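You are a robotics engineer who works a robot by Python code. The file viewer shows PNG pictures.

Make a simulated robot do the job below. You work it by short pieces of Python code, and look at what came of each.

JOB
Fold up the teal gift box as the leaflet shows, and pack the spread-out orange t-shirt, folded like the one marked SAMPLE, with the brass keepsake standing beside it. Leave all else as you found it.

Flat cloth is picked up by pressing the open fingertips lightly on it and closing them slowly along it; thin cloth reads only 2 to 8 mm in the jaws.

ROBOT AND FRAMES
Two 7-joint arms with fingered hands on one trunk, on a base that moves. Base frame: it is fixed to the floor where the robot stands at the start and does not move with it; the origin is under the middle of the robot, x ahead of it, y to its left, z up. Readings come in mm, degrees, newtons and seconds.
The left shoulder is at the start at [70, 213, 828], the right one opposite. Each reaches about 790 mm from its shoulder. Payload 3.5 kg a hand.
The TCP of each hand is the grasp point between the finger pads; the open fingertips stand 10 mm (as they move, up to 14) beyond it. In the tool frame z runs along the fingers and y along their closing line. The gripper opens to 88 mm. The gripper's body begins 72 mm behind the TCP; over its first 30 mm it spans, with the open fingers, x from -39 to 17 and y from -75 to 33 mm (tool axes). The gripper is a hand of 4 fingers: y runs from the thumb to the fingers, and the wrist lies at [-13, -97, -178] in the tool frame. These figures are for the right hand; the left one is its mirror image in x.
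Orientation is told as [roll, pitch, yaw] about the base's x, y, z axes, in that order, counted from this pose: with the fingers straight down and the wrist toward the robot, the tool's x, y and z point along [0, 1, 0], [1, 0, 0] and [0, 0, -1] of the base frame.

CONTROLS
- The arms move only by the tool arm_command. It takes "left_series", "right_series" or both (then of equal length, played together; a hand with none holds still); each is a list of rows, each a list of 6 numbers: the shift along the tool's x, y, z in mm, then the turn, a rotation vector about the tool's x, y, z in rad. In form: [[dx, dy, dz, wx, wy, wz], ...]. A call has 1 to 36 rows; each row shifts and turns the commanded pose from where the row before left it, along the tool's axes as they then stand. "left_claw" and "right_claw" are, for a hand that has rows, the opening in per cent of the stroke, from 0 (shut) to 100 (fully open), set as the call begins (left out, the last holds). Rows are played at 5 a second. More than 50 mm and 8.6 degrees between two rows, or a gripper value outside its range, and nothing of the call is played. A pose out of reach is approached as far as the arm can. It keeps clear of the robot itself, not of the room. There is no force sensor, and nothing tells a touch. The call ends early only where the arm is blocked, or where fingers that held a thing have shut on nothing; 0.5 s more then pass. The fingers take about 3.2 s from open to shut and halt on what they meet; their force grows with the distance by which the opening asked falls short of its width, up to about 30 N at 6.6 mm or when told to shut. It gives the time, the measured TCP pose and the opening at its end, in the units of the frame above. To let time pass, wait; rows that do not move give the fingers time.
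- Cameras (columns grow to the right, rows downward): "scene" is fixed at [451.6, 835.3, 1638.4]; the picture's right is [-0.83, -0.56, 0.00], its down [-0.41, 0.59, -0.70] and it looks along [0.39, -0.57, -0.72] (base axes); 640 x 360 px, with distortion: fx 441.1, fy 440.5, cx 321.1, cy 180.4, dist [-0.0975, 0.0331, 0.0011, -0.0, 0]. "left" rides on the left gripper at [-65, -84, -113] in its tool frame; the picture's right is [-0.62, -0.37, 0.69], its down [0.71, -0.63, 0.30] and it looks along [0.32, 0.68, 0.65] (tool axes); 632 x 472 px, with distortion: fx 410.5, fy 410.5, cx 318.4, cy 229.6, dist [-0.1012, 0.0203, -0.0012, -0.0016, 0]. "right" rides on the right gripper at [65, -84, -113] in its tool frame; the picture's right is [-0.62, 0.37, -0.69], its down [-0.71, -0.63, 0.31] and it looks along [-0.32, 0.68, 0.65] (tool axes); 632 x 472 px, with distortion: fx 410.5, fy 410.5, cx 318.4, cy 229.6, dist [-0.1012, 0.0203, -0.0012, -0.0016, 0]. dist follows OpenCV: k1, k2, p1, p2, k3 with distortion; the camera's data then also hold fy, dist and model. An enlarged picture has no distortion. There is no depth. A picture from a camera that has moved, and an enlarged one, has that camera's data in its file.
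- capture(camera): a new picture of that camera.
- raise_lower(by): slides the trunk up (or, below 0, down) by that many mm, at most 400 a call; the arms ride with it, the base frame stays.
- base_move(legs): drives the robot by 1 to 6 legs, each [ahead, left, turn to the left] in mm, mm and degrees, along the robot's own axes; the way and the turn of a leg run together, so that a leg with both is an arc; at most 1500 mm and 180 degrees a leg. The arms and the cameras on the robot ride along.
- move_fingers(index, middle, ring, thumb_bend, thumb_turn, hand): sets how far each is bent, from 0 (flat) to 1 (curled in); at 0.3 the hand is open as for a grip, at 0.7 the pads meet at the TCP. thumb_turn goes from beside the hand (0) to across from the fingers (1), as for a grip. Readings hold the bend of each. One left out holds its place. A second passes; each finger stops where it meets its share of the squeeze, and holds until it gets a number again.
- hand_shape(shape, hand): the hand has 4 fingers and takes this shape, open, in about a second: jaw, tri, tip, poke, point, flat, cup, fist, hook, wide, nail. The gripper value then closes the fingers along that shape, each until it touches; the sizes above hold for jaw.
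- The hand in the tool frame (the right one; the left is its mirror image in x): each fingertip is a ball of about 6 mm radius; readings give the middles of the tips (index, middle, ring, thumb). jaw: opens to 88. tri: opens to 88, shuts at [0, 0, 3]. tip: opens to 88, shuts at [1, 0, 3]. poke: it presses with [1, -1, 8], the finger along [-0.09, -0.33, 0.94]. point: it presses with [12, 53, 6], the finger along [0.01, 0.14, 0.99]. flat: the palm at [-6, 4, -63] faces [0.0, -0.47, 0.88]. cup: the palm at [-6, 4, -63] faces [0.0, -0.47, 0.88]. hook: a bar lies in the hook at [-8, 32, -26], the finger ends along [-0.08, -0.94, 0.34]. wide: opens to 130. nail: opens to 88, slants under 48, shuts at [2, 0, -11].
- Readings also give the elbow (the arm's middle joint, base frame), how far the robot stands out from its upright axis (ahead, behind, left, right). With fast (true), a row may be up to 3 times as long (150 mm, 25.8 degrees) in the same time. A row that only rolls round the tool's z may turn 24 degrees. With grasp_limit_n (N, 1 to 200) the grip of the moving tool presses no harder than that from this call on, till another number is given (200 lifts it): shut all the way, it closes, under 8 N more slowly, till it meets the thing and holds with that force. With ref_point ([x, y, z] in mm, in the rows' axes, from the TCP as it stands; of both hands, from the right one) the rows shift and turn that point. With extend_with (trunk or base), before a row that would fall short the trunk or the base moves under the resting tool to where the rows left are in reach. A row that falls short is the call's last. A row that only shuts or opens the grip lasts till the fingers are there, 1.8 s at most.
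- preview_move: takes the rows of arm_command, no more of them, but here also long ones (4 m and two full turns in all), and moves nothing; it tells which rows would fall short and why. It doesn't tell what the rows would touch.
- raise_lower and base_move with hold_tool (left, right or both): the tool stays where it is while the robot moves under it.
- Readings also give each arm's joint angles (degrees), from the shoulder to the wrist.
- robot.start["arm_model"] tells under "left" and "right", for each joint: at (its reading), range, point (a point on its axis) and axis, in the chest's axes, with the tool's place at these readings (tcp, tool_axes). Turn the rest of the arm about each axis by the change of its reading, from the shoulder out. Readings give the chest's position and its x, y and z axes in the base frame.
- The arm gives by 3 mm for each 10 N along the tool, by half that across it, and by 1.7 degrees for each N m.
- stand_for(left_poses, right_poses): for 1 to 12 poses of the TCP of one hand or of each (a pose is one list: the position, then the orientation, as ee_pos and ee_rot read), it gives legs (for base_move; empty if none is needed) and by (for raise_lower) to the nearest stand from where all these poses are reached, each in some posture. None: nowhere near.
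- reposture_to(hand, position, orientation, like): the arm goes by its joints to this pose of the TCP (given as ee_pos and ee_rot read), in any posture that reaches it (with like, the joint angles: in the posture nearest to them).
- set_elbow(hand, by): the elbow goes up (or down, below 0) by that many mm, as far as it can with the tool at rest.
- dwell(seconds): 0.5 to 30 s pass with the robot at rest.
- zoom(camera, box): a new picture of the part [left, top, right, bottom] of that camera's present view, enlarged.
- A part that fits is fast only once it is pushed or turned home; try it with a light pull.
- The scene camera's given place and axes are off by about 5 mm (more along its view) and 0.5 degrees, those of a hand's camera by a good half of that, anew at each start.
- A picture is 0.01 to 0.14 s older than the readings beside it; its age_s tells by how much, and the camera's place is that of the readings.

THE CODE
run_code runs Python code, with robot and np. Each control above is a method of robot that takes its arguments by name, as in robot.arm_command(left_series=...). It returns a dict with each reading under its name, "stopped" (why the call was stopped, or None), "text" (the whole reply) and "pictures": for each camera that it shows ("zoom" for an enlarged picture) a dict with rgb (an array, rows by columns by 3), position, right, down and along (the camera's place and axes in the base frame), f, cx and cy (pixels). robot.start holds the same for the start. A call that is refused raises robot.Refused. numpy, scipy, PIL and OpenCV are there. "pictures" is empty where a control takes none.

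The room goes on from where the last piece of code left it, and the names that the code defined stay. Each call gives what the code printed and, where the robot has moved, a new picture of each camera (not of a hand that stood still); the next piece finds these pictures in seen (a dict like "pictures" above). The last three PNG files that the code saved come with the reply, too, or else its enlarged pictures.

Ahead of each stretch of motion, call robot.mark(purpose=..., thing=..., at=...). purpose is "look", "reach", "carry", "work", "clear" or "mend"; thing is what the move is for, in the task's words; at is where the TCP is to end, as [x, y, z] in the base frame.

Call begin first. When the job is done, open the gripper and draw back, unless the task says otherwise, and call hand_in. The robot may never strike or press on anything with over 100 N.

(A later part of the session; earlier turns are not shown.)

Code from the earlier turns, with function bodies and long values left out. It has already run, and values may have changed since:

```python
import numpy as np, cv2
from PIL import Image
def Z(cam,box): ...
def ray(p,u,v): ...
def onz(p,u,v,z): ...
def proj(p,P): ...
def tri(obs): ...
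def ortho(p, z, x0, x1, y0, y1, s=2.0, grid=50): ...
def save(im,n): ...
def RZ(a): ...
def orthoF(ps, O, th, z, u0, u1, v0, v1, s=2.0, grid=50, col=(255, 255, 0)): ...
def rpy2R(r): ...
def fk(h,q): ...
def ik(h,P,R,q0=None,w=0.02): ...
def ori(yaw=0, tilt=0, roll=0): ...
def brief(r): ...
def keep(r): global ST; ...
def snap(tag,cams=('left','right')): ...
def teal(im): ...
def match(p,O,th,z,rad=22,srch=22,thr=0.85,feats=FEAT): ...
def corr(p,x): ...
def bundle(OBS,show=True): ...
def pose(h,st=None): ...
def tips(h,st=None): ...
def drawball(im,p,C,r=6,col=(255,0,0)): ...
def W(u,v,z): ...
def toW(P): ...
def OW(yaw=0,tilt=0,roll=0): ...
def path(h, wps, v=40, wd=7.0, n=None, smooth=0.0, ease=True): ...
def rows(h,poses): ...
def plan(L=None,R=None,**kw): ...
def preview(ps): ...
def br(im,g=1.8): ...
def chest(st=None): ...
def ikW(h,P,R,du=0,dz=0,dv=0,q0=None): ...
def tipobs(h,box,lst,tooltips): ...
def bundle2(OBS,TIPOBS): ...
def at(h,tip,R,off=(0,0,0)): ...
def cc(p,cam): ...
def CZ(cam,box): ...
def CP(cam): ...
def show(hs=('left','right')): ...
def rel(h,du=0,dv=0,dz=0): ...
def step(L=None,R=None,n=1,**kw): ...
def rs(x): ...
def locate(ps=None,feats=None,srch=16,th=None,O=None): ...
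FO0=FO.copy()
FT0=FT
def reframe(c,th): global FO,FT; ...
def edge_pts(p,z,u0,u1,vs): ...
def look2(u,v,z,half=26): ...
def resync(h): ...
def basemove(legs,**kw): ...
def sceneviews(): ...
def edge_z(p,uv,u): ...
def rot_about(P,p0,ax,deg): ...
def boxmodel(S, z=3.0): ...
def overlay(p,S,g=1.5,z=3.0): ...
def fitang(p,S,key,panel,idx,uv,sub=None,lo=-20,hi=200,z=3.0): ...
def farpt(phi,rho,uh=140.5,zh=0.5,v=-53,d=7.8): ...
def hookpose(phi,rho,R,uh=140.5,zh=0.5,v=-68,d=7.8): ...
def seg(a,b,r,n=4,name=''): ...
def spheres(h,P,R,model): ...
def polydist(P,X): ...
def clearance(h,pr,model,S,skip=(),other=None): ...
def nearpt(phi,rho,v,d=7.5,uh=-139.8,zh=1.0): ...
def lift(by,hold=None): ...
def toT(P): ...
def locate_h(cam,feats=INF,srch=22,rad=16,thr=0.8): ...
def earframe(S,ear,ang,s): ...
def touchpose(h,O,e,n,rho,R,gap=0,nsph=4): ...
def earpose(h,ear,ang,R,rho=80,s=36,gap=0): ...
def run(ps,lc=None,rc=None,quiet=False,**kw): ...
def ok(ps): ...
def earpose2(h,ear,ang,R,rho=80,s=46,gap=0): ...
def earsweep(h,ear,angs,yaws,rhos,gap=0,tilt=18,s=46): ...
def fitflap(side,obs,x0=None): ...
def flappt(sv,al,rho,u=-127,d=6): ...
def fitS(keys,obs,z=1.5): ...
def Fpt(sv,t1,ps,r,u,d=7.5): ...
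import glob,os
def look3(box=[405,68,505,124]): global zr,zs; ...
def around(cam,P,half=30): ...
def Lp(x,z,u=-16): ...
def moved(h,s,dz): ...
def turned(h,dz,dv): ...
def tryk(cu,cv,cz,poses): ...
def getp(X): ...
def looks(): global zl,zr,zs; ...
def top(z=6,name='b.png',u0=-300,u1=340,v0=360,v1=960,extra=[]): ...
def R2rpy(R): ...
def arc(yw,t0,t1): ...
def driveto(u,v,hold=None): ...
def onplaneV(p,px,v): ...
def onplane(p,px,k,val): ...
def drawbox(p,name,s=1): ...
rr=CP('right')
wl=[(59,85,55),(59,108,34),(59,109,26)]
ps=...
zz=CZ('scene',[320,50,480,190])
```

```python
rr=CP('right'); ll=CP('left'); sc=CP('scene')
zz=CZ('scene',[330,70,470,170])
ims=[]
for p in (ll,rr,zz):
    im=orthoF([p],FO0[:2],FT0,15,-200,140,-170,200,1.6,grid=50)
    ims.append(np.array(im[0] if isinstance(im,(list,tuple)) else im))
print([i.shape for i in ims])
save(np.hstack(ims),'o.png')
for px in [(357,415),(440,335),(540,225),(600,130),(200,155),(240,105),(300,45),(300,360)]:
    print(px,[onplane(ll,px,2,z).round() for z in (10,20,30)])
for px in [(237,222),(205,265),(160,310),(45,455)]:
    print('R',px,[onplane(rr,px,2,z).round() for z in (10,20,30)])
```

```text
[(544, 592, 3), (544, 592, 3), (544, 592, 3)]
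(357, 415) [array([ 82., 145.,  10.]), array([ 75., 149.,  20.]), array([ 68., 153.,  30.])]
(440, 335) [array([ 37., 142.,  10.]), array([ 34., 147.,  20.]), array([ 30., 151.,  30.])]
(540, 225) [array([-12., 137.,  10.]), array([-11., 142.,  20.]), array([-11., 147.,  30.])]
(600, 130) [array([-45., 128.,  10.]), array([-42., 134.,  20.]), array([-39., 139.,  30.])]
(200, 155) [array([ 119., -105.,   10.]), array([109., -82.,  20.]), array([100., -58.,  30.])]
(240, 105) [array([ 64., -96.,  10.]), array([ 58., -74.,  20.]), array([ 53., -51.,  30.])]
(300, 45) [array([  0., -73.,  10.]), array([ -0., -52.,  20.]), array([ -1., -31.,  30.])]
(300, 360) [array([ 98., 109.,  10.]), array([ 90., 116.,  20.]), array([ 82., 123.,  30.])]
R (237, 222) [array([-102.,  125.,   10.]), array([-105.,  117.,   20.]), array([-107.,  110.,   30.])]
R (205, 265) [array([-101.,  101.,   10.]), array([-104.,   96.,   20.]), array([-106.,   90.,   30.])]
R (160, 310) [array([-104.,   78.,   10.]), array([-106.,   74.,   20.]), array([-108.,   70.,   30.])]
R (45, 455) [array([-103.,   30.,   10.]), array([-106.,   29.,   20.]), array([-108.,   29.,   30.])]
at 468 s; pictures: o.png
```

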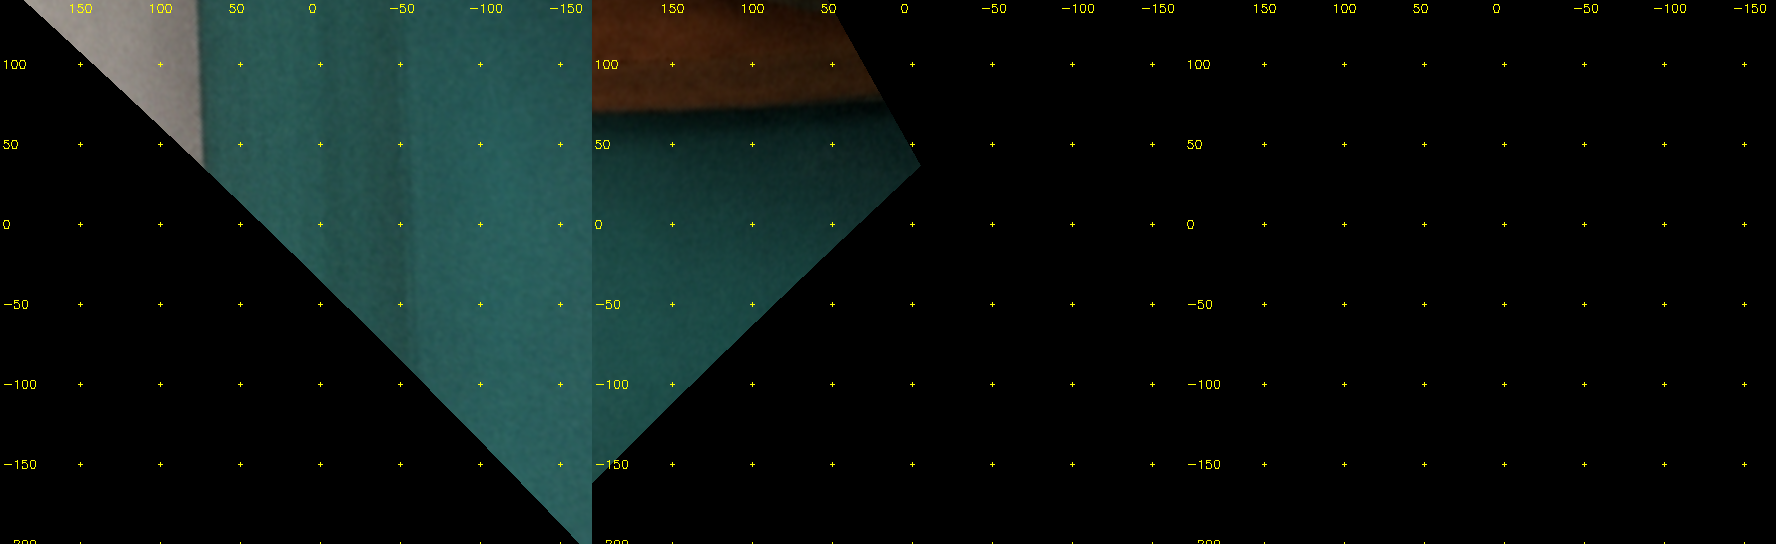

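```python
ims=[]
for p in (ll,rr,zz):
    im=orthoF([p],FO0[:2],FT0,FO0[2]+15,-200,140,-170,200,1.6,grid=50)
    ims.append(np.array(im[0] if isinstance(im,(list,tuple)) else im))
save(np.hstack(ims),'o.png')
```

```text
at 468 s; pictures: o.png
```

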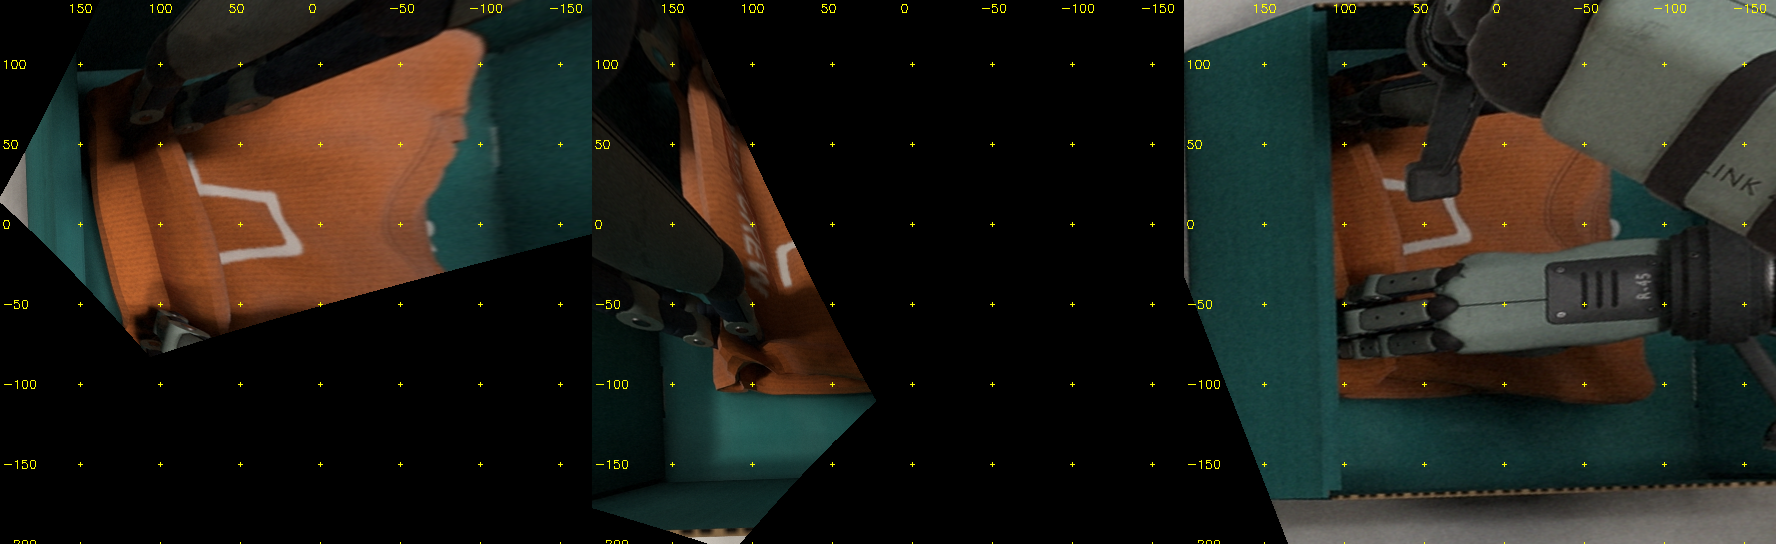

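```python
ps=plan(L=[rel('left',dz=-7)],R=[rel('right',dz=-7)],n=2,ease=False)
r=run(ps)
robot.mark(purpose='clear',thing='folded orange t-shirt',at=[float(x) for x in W(59,112,19)])
ps=plan(L=[rel('left',dv=3)],R=[rel('right',dv=14)],n=6,ease=False)
r=run(ps,lc=24,rc=36)
```

```text
t 469.1 chest z 1214.2 out [610.0, 260.0, 330.0, 280.0]
left tcp [ 58.9 110.7  22.7] err [-0.1  1.7  3.7] rot err [-0.2 -0.4  0.4] gap 0.0 q [ 93.  12.   7.  58. -36. -36. -79.]
   tips [[53.9, 108.0, 18.5], [66.0, 108.0, 18.7], [83.3, 111.7, 22.0], [58.3, 122.6, 19.3]] tool [[-5.0, 2.7, 4.2], [7.1, 2.8, 4.1], [24.4, -0.8, 0.9], [-0.5, -11.9, 3.4]]
right tcp [-71.1 108.6  22.2] err [-1.1  1.1  3.7] rot err [-0.2 -0.1  0.1] gap 0.0 q [100. -13.  31.  82.  -8.  -8. -73.]
   tips [[-76.2, 111.0, 18.3], [-63.2, 111.5, 18.8], [-47.5, 109.0, 21.5], [-72.0, 95.5, 18.9]] tool [[5.1, 2.5, 3.9], [-7.9, 2.9, 3.4], [-23.6, 0.4, 0.7], [1.0, -13.0, 3.3]]
t 470.9 chest z 1213.5 out [610.0, 260.0, 340.0, 280.0]
left tcp [ 58.5 114.   19.6] err [-0.5  2.   0.6] rot err [-0.1 -0.2  0.4] gap 17.0 q [ 93.  12.   7.  58. -36. -36. -79.]
   tips [[54.0, 100.1, 17.6], [68.1, 100.4, 17.7], [81.9, 99.7, 19.3], [57.1, 117.3, 21.0]] tool [[-4.6, 13.8, 2.0], [9.5, 13.7, 2.0], [23.3, 14.5, 0.4], [-1.3, -3.3, -1.4]]
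right tcp [-71.  122.3  19.7] err [-1.   0.8  1.2] rot err [-0.3  0.1  0.1] gap 22.4 q [ 98. -13.  34.  80.  -4.  -9. -74.]
   tips [[-75.9, 137.7, 17.2], [-61.4, 139.7, 17.6], [-47.8, 140.3, 19.5], [-72.8, 120.1, 22.0]] tool [[4.9, 15.5, 2.4], [-9.6, 17.4, 2.0], [-23.2, 18.0, 0.0], [1.9, -2.2, -2.3]]
at 471 s; pictures: scene, right, left
```

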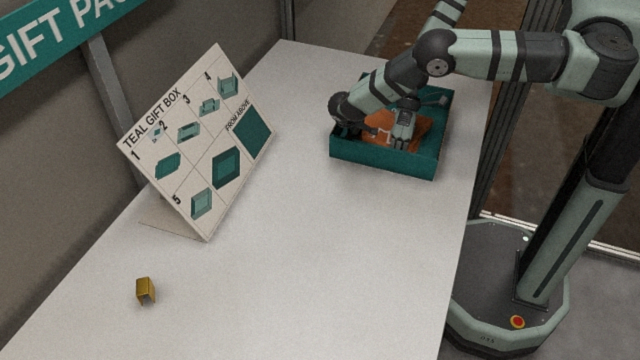

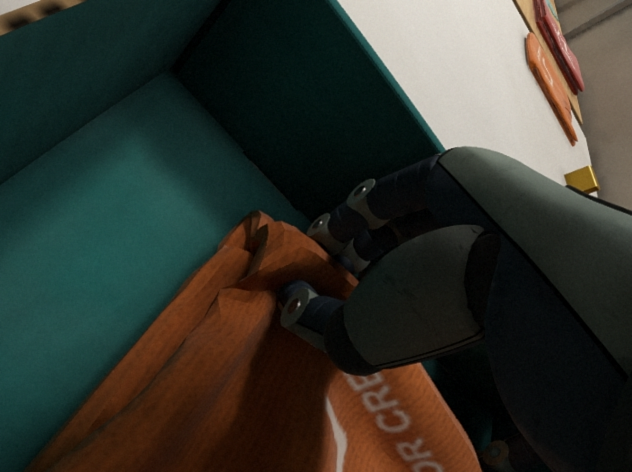

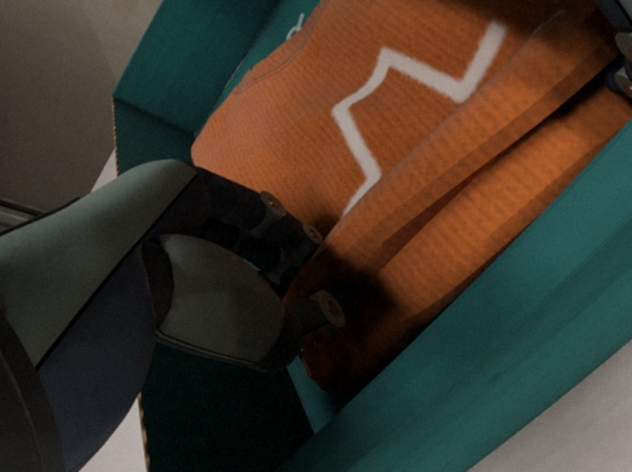

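```python
robot.mark(purpose='clear',thing='folded orange t-shirt',at=[float(x) for x in W(59,100,95)])
ps=plan(L=[rel('left',dz=6),rel('left',dv=-3,dz=30),rel('left',dv=-30,dz=85)],R=[rel('right',dz=6),rel('right',dv=-5,dz=30),rel('right',dv=-38,dz=85)],v=[2.5,8,20])
print(len(ps['left']))
r=run(ps,lc=50,rc=50)
zz=CZ('scene',[320,50,480,190]); save(zz['rgb'],'z.png')
```

```text
11
t 474.9 chest z 1213.6 out [610.0, 260.0, 310.0, 270.0]
left tcp [ 58.9  82.7 104.4] err [-0.1  0.7  0.4] rot err [ 0.  -0.1  0.4] gap 42.2 q [108.   9.   6.  71. -36. -35. -74.]
   tips [[53.7, 54.5, 101.6], [68.9, 54.8, 100.2], [82.0, 54.9, 104.6], [58.3, 110.4, 102.3]] tool [[-5.5, 28.2, 2.8], [9.7, 28.0, 4.2], [22.8, 28.0, -0.1], [-0.4, -27.7, 2.1]]
right tcp [-70.6  84.2 104.2] err [-0.6  0.7  0.7] rot err [-0.2  0.1  0.1] gap 42.9 q [113.  -4.  38.  95.  -3. -10. -73.]
   tips [[-76.0, 112.3, 100.2], [-61.5, 111.4, 101.0], [-48.3, 111.6, 104.6], [-70.1, 55.1, 102.7]] tool [[5.3, 28.2, 3.9], [-9.2, 27.2, 3.1], [-22.4, 27.4, -0.6], [-0.4, -29.1, 1.6]]
at 475 s; pictures: scene, right, left, z.png
```

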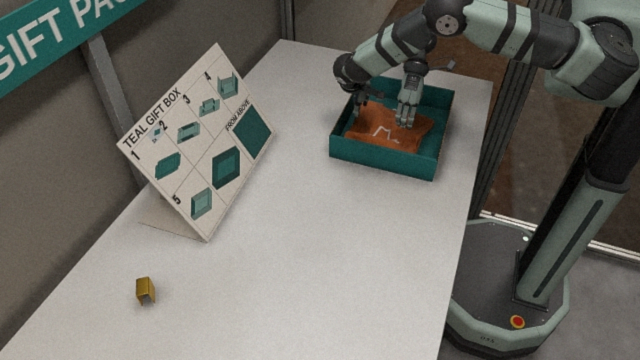

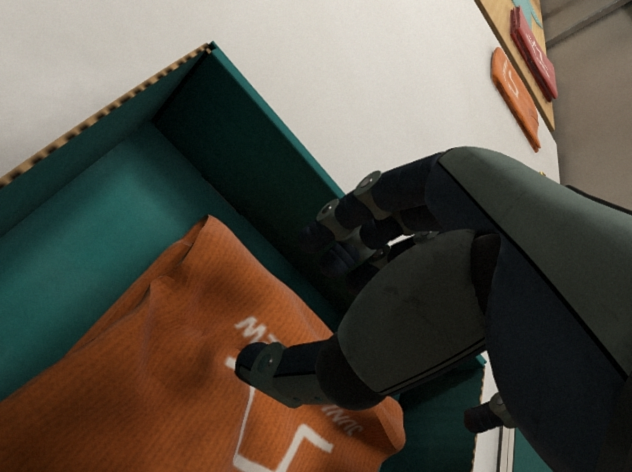

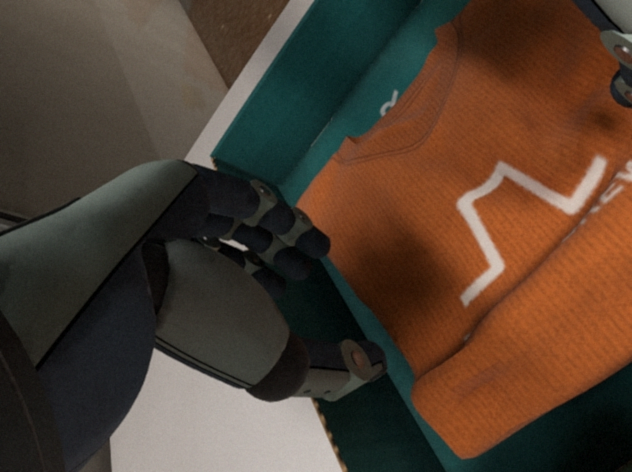

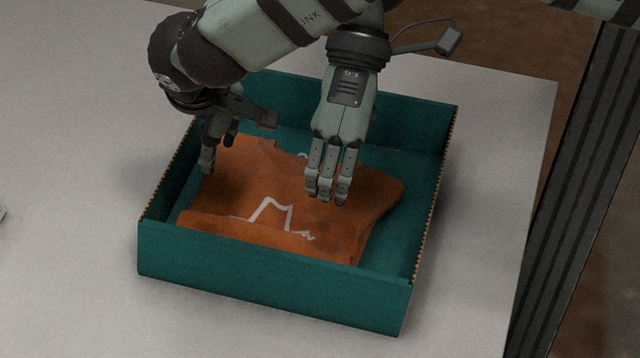

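```python
rr=CP('right'); ll=CP('left'); sc=CP('scene')
zz=CZ('scene',[330,70,470,170])
def boxviews(ps,z=18,name='o.png'):
    ims=[]
    for p in ps:
        im=orthoF([p],FO0[:2],FT0,FO0[2]+z,-200,140,-170,200,1.6,grid=50)
        ims.append(np.array(im[0] if isinstance(im,(list,tuple)) else im))
    save(np.hstack(ims),name)
boxviews((ll,rr,zz))
z2=CZ('scene',[340,90,440,165]); save(z2['rgb'],'z.png')
z3=CZ('right',[0,180,420,472]); save(z3['rgb'],'z3.png')
```

```text
at 475 s; pictures: o.png, z.png, z3.png
```

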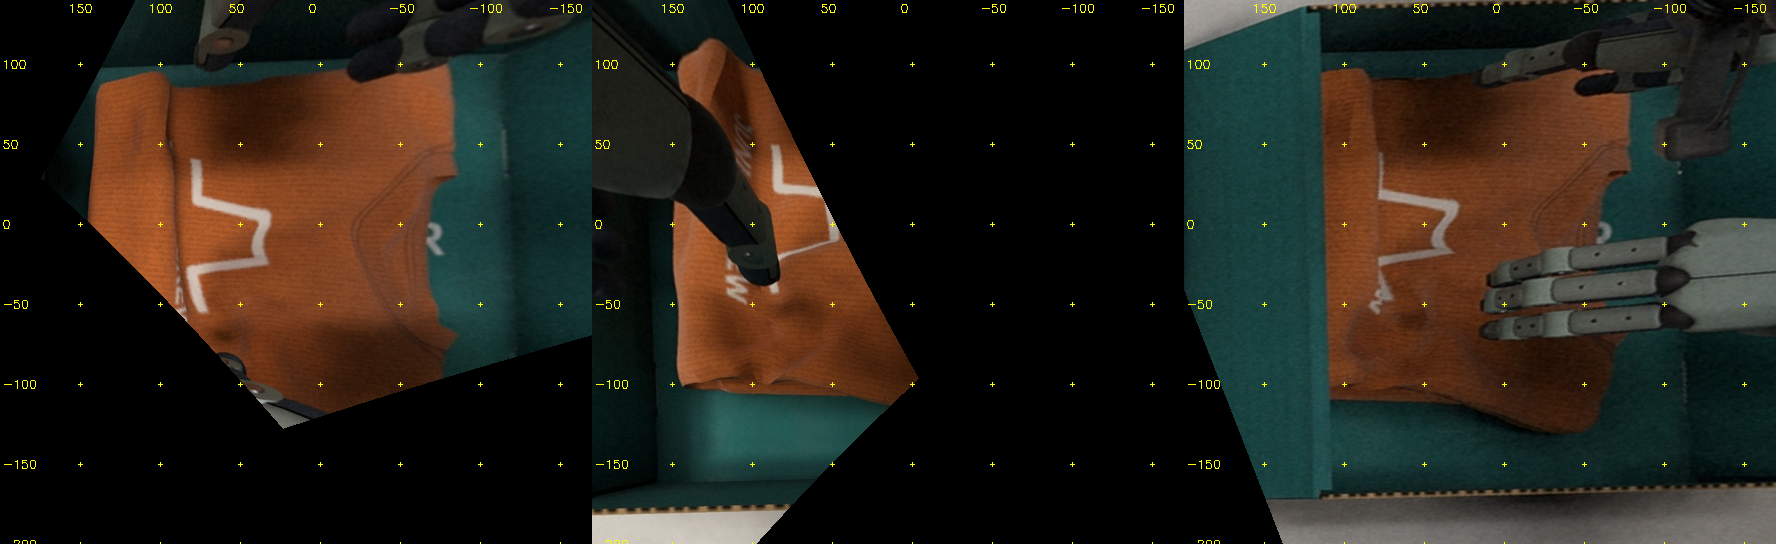

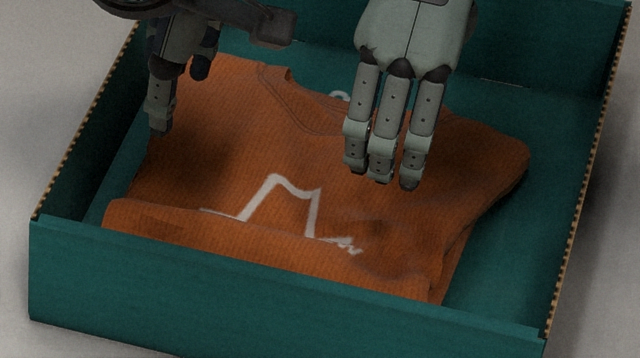

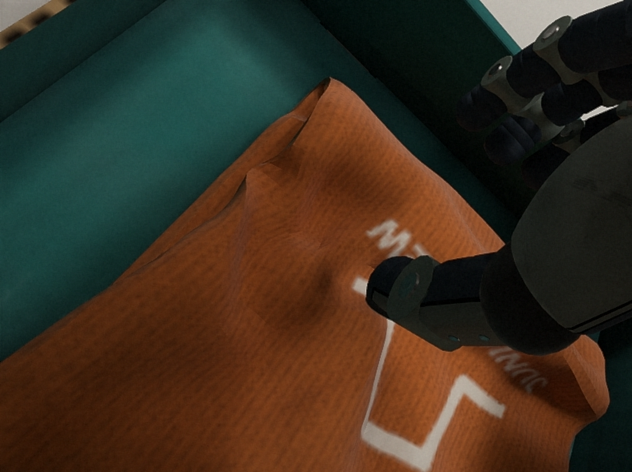

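```python
robot.mark(purpose='work',thing='smooth the folded t-shirt in the box',at=[float(x) for x in W(58,-50,60)])
ps=plan(L=[at('left',(58,-20,95),OW(-90,0)),at('left',(58,-50,62),OW(-90,0))],R=[at('right',(-85,-10,95),OW(90,0)),at('right',(-88,-38,62),OW(90,0))],v=20,smooth=0.7)
print(len(ps['left']))
if ok(ps): r=run(ps,lc=6,rc=6,grasp_limit_n=7)
rr=CP('right'); ll=CP('left'); zz=CZ('scene',[330,70,470,170])
boxviews((ll,rr,zz))
```

```text
9
t 477.9 chest z 1213.4 out [610.0, 260.0, 270.0, 310.0]
left tcp [ 58.7 -48.9  62.9] err [0.7 1.1 0.9] rot err [-0.2 -0.2  0.3] gap 5.8 q [ 99.  -5.  14.  60. -28. -30. -66.]
   tips [[52.9, -58.3, 59.5], [67.4, -58.3, 60.1], [81.9, -58.3, 63.4], [58.7, -39.3, 60.7]] tool [[-5.9, 9.3, 3.4], [8.6, 9.4, 2.9], [23.1, 9.5, -0.4], [0.1, -9.6, 2.2]]
right tcp [-89.  -37.8  63.8] err [-1.   0.2  1.8] rot err [-0.1  0.1  0.1] gap 4.8 q [112.  10.  24. 108. -11.  -6. -88.]
   tips [[-94.1, -28.8, 61.9], [-80.5, -28.7, 61.3], [-65.6, -29.2, 62.9], [-89.0, -47.0, 60.8]] tool [[5.1, 9.0, 1.9], [-8.5, 9.1, 2.5], [-23.4, 8.5, 0.8], [0.1, -9.2, 3.0]]
at 478 s; pictures: scene, right, left, o.png
```

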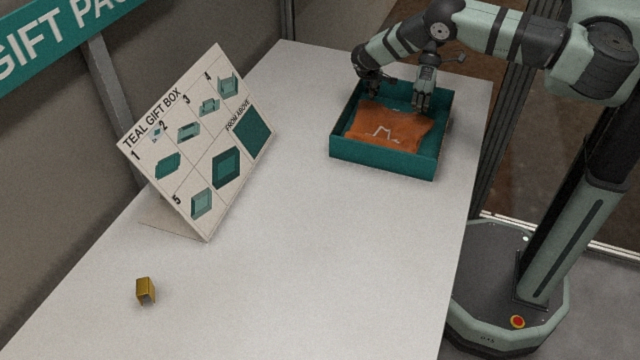

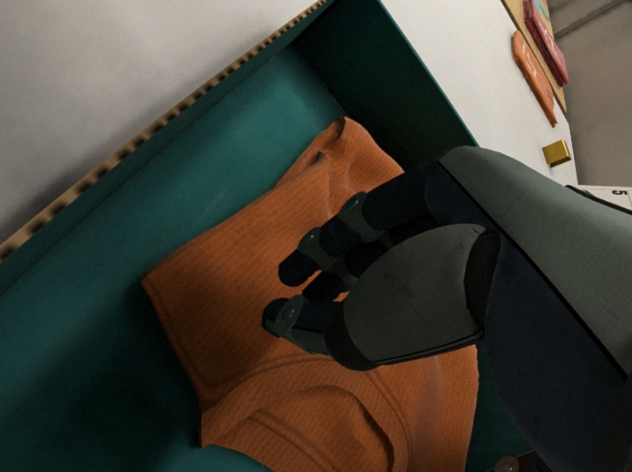

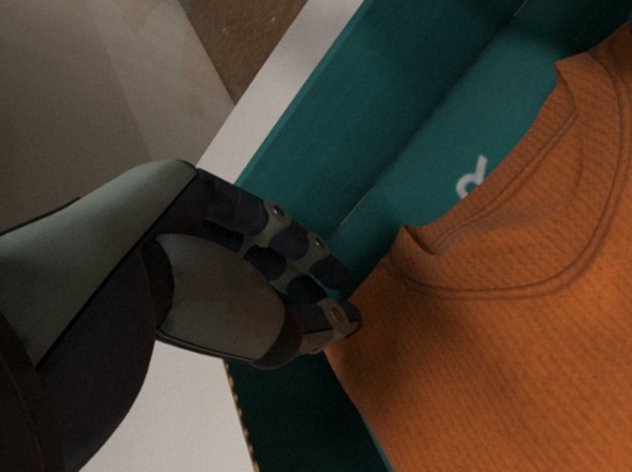

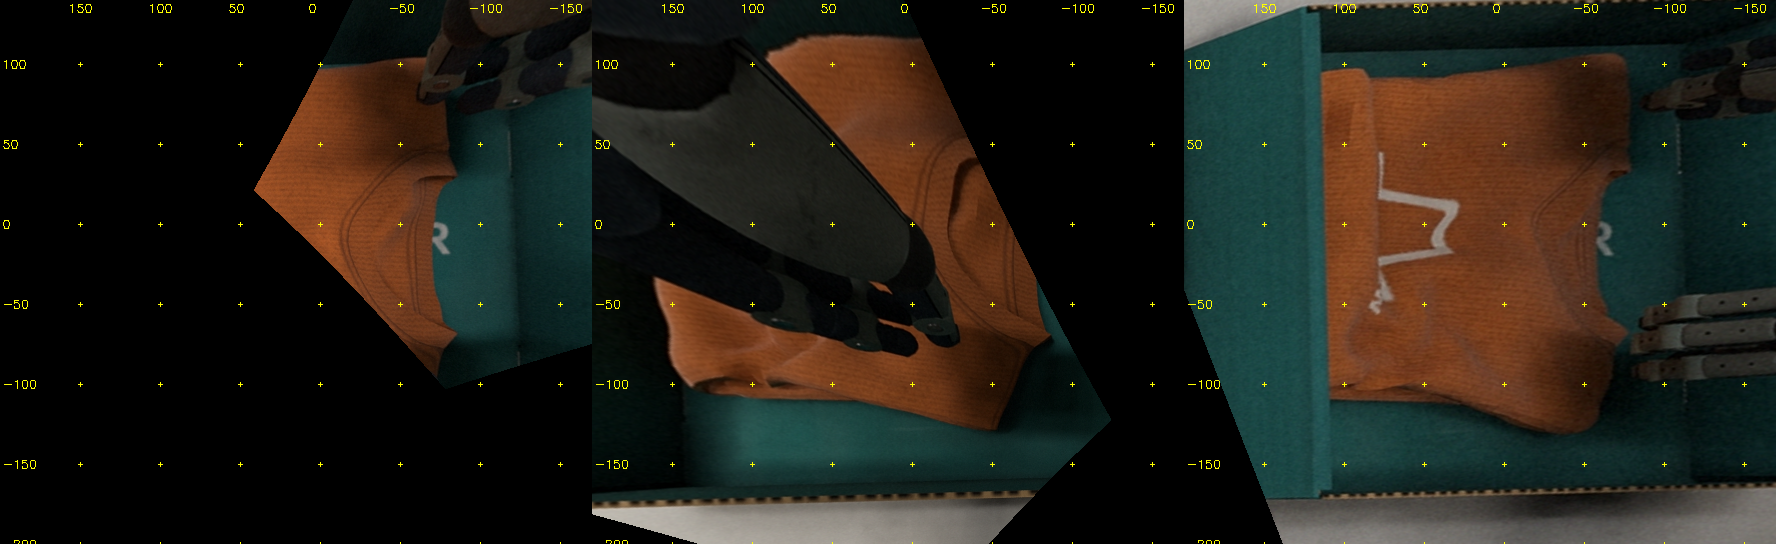

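```python
fl=sorted(glob.glob('pics/*.png'),key=lambda s:int(os.path.basename(s).split('_')[0]))
print(fl[-90:])
sel=fl[-84:-36]
th_=[]
for f in sel:
    im=np.array(Image.open(f).convert('RGB').resize((240,150))); cv2.putText(im,os.path.basename(f)[:-4],(3,14),0,0.5,(255,255,0),1); th_.append(im)
save(np.vstack([np.hstack(th_[i:i+8]) for i in range(0,48,8)]),'o.png')
```

```text
['pics/1040_zoom.png', 'pics/1041_zoom.png', 'pics/1042_scene.png', 'pics/1042_right.png', 'pics/1042_left.png', 'pics/1045_left.png', 'pics/1046_right.png', 'pics/1047_zoom.png', 'pics/1048_zoom.png', 'pics/1049_zoom.png', 'pics/1050_zoom.png', 'pics/1051_zoom.png', 'pics/1052_zoom.png', 'pics/1053_scene.png', 'pics/1054_zoom.png', 'pics/1055_zoom.png', 'pics/1056_zoom.png', 'pics/1057_zoom.png', 'pics/1058_right.png', 'pics/1058_scene.png', 'pics/1058_left.png', 'pics/1061_left.png', 'pics/1062_zoom.png', 'pics/1063_right.png', 'pics/1064_zoom.png', 'pics/1065_scene.png', 'pics/1065_right.png', 'pics/1065_left.png', 'pics/1068_left.png', 'pics/1069_zoom.png', 'pics/1070_right.png', 'pics/1071_zoom.png', 'pics/1072_left.png', 'pics/1072_scene.png', 'pics/1072_right.png', 'pics/1075_zoom.png', 'pics/1076_left.png', 'pics/1076_scene.png', 'pics/1076_right.png', 'pics/1077_scene.png', 'pics/1078_scene.png', 'pics/1079_left.png', 'pics/1080_right.png', 'pics/1083_scene.png', 'pics/1083_right.png', 'pics/1083_left.png', 'pics/1084_zoom.png', 'pics/1085_scene.png', 'pics/1086_right.png', 'pics/1087_left.png', 'pics/1089_right.png', 'pics/1089_scene.png', 'pics/1089_left.png', 'pics/1090_zoom.png', 'pics/1091_right.png', 'pics/1092_left.png', 'pics/1093_scene.png', 'pics/1094_zoom.png', 'pics/1095_right.png', 'pics/1098_zoom.png', 'pics/1099_right.png', 'pics/1099_left.png', 'pics/1099_scene.png', 'pics/1102_zoom.png',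 'pics/1103_right.png', 'pics/1103_scene.png', 'pics/1103_left.png', 'pics/1104_right.png', 'pics/1105_left.png', 'pics/1106_scene.png', 'pics/1107_zoom.png', 'pics/1110_right.png', 'pics/1110_scene.png', 'pics/1110_left.png', 'pics/1112_zoom.png', 'pics/1113_scene.png', 'pics/1113_left.png', 'pics/1113_right.png', 'pics/1114_right.png', 'pics/1115_left.png', 'pics/1116_scene.png', 'pics/1117_zoom.png', 'pics/1118_zoom.png', 'pics/1119_zoom.png', 'pics/1122_right.png', 'pics/1123_left.png', 'pics/1124_zoom.png', 'pics/1125_scene.png', 'pics/1125_left.png', 'pics/1125_right.png']
at 478 s; pictures: o.png
```

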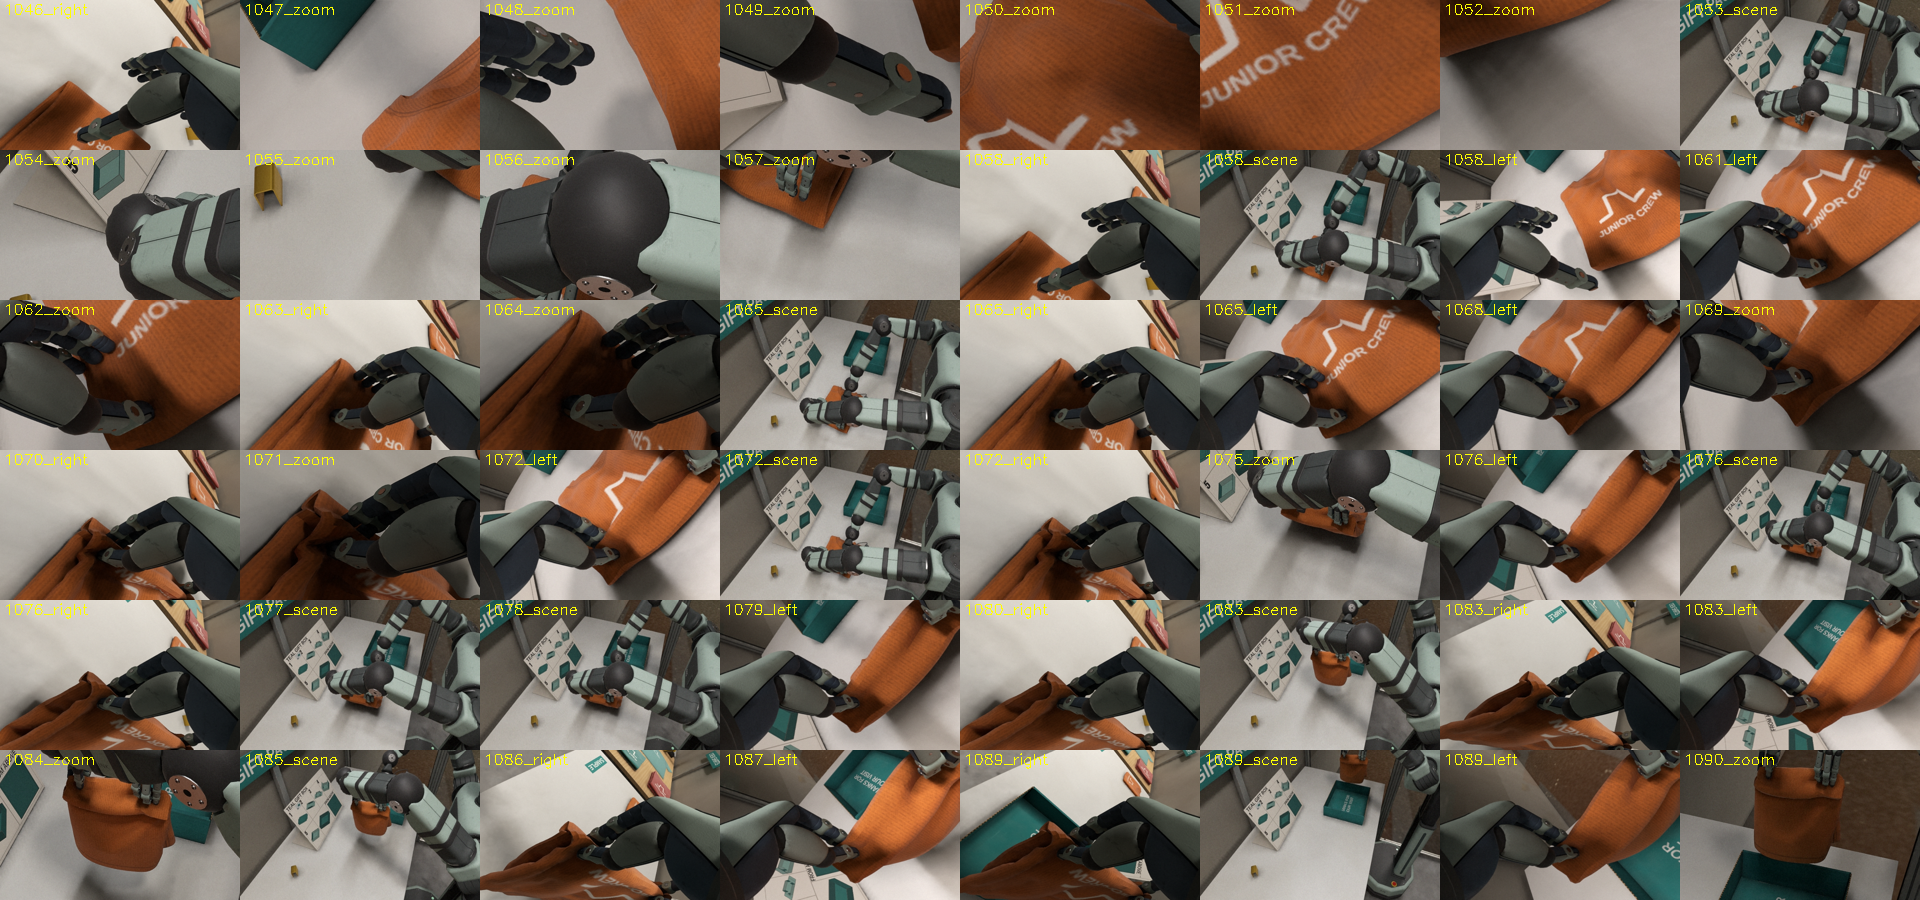

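View /workdir/runs/start0/pics/1042_left.png

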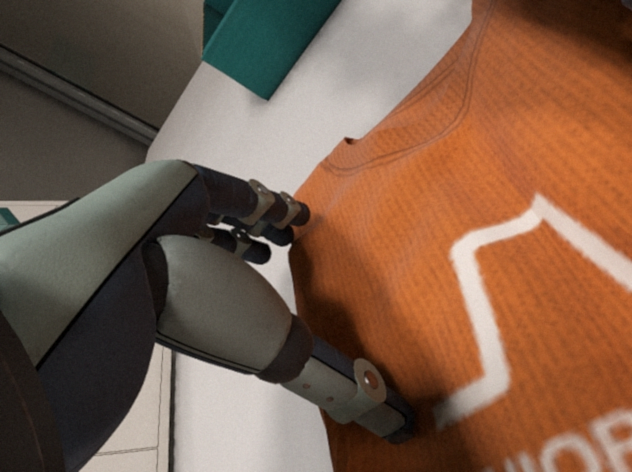

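View /workdir/runs/start0/b.png

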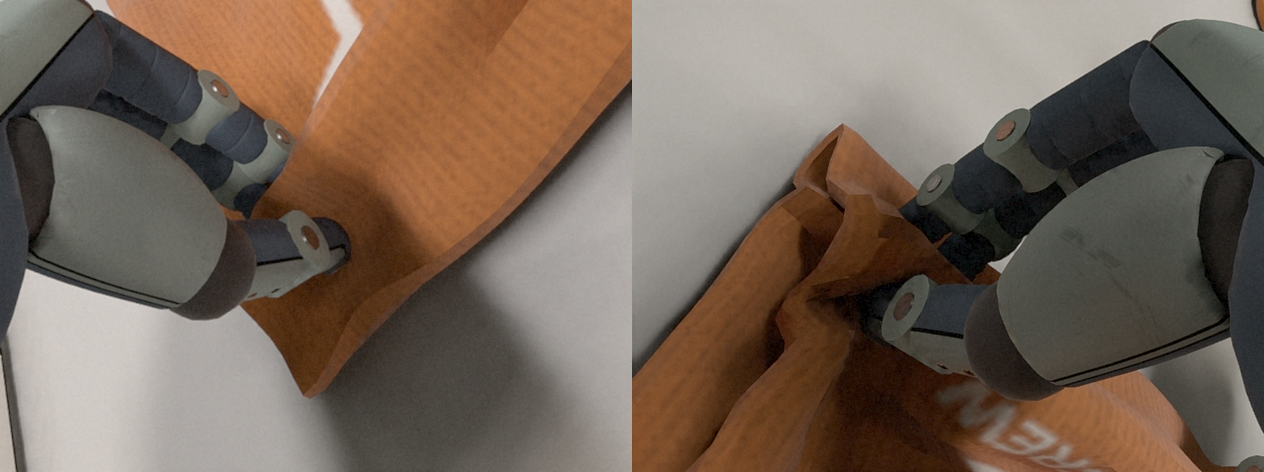

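```python
im=Image.open('pics/1058_left.png'); print(im.info)
sel=[f for f in fl if 985<=int(os.path.basename(f).split('_')[0])<=1042][-56:]
th_=[]
for f in sel[-48:]:
    im=np.array(Image.open(f).convert('RGB').resize((240,150))); cv2.putText(im,os.path.basename(f)[:-4],(3,14),0,0.5,(255,255,0),1); th_.append(im)
save(np.vstack([np.hstack(th_[i:i+8]) for i in range(0,48,8)]),'o.png')
```

```text
{}
at 478 s; pictures: o.png
```

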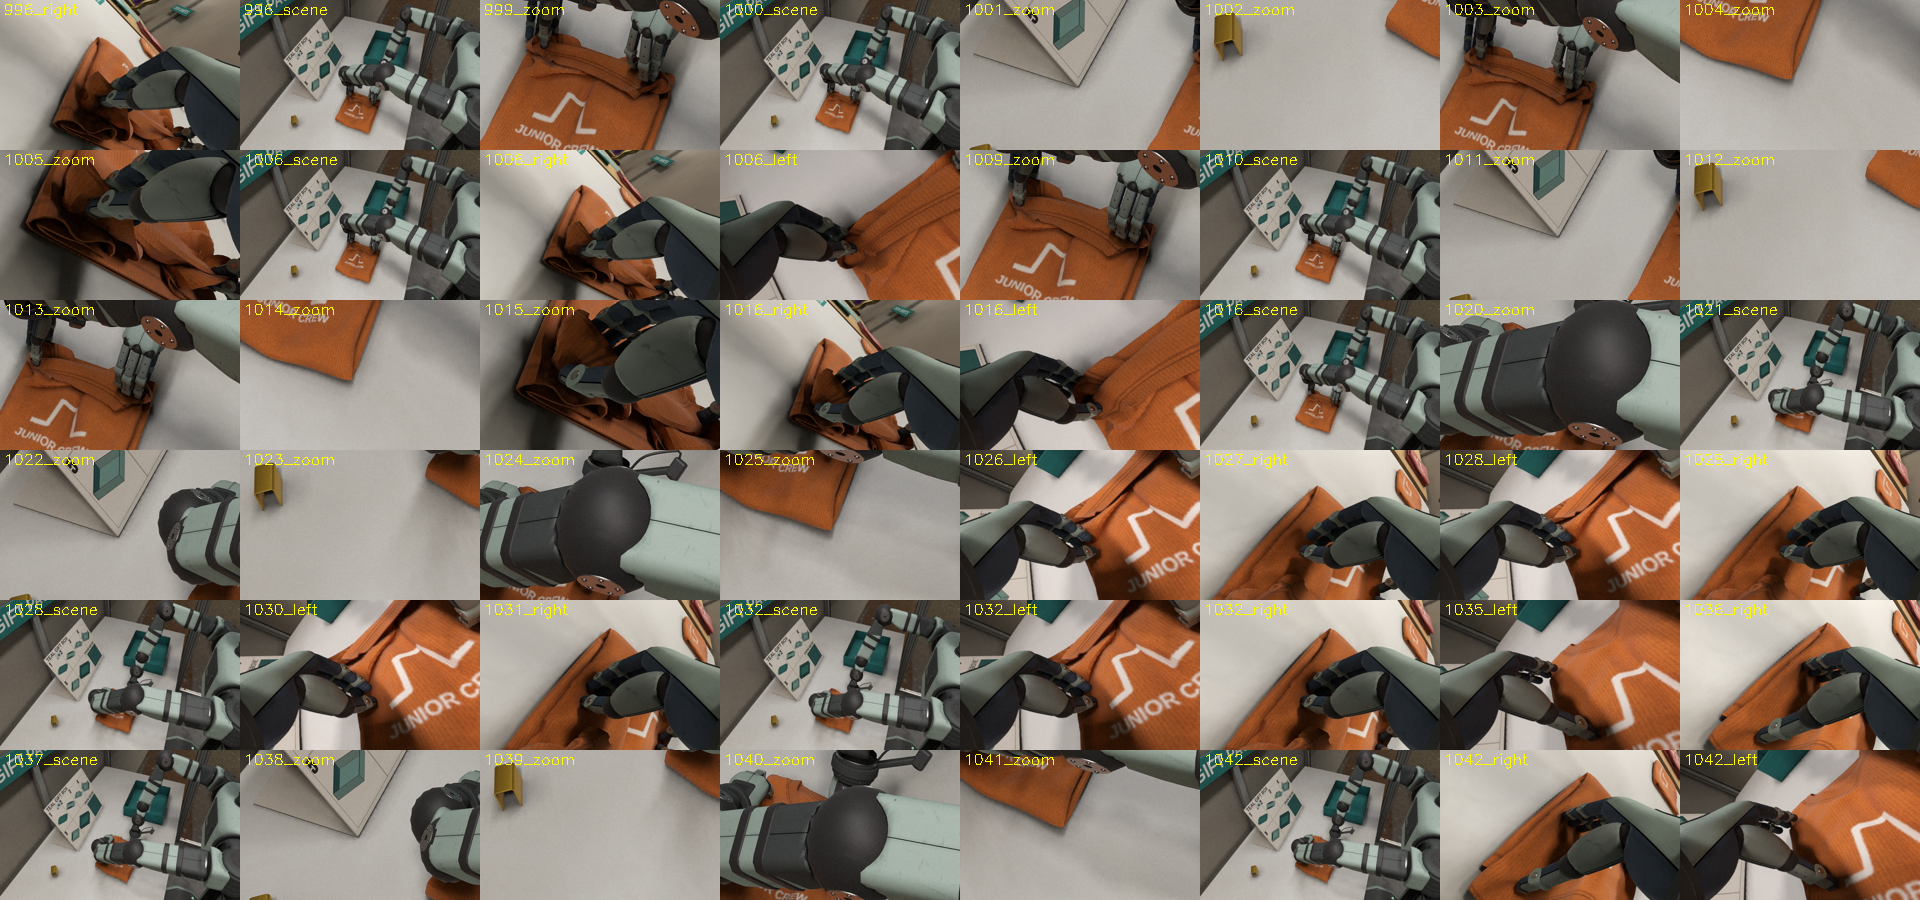

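```python
robot.mark(purpose='work',thing='smooth the folded t-shirt in the box',at=[float(x) for x in W(60,-52,17)])
ps=plan(L=[at('left',(60,-52,30),OW(-90,0)),at('left',(60,-52,17),OW(-90,0))],R=[at('right',(-98,-38,30),OW(90,0)),at('right',(-98,-38,17),OW(90,0))],v=[14,5])
r=run(ps)
```

```text
t 479.8 chest z 1213.7 out [610.0, 260.0, 270.0, 310.0]
left tcp [ 61.2 -50.7  19.4] err [1.2 1.3 2.4] rot err [-0.2 -0.3  0.3] gap 6.1 q [ 89.  -6.  14.  49. -28. -32. -68.]
   tips [[55.3, -60.1, 16.0], [69.8, -60.1, 16.6], [84.3, -60.1, 20.0], [61.2, -41.1, 17.2]] tool [[-5.9, 9.3, 3.4], [8.6, 9.4, 2.9], [23.1, 9.5, -0.4], [0.1, -9.6, 2.2]]
right tcp [-99.1 -38.   19. ] err [-1.1  0.   2. ] rot err [-0.2  0.1  0.1] gap 4.8 q [104.   9.  24. 105. -11.  -2. -92.]
   tips [[-104.3, -29.0, 17.1], [-90.7, -28.8, 16.4], [-75.8, -29.4, 18.1], [-99.2, -47.2, 16.0]] tool [[5.1, 9.0, 1.9], [-8.5, 9.1, 2.5], [-23.4, 8.5, 0.8], [0.1, -9.2, 3.0]]
at 480 s; pictures: scene, right, left
```

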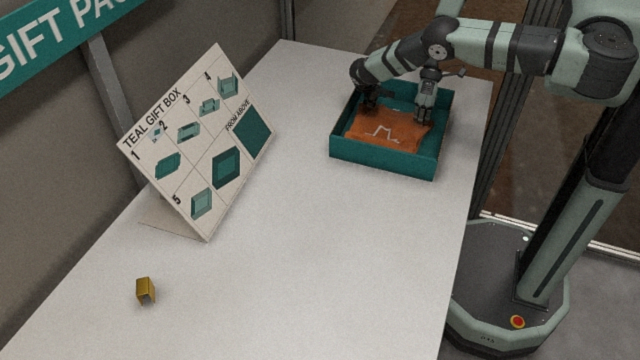

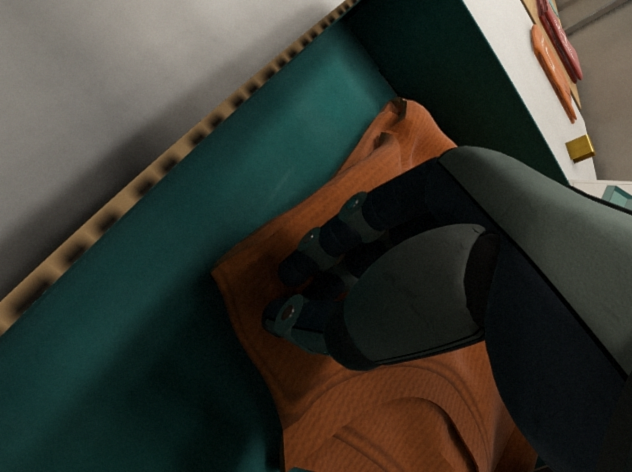

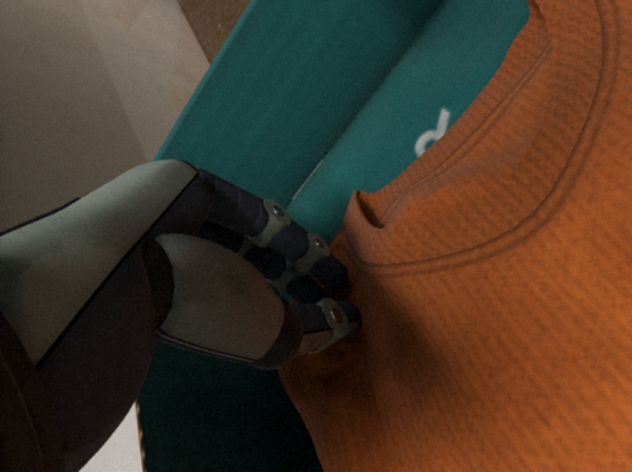

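```python
ps=plan(L=[rel('left',du=-0.5,dv=-1,dz=0.3),rel('left',du=-4,dv=-21,dz=0.3)],R=[rel('right',du=0.5,dv=-1,dz=-1.0),rel('right',du=10,dv=-26,dz=-1.0)],v=[1.5,4])
print(len(ps['left'])); r=run(ps)
rr=CP('right'); ll=CP('left'); zz=CZ('scene',[330,70,470,170])
boxviews((ll,rr,zz)); z2=CZ('scene',[340,90,440,165]); save(z2['rgb'],'z.png')
```

```text
10
t 482.1 chest z 1213.6 out [610.0, 260.0, 270.0, 330.0]
left tcp [ 57.8 -71.6  19.2] err [1.8 1.4 1.9] rot err [-0.1 -0.3  0.3] gap 4.5 q [ 89.  -8.  14.  48. -26. -32. -67.]
   tips [[53.5, -80.2, 15.8], [66.5, -80.9, 16.4], [81.0, -80.9, 19.8], [57.8, -62.4, 16.1]] tool [[-4.4, 8.6, 3.4], [8.6, 9.4, 2.9], [23.1, 9.5, -0.4], [0.0, -9.2, 3.1]]
right tcp [-88.9 -64.   18.2] err [-0.9 -0.   2.2] rot err [-0.1  0.1  0.1] gap 4.5 q [105.  12.  21. 104. -13.  -6. -95.]
   tips [[-94.0, -55.0, 16.3], [-79.3, -56.3, 14.8], [-65.5, -55.5, 17.3], [-89.0, -73.2, 15.2]] tool [[5.1, 9.0, 1.9], [-9.6, 7.7, 3.4], [-23.4, 8.5, 0.8], [0.1, -9.2, 3.0]]
at 482 s; pictures: scene, right, left, o.png, z.png
```

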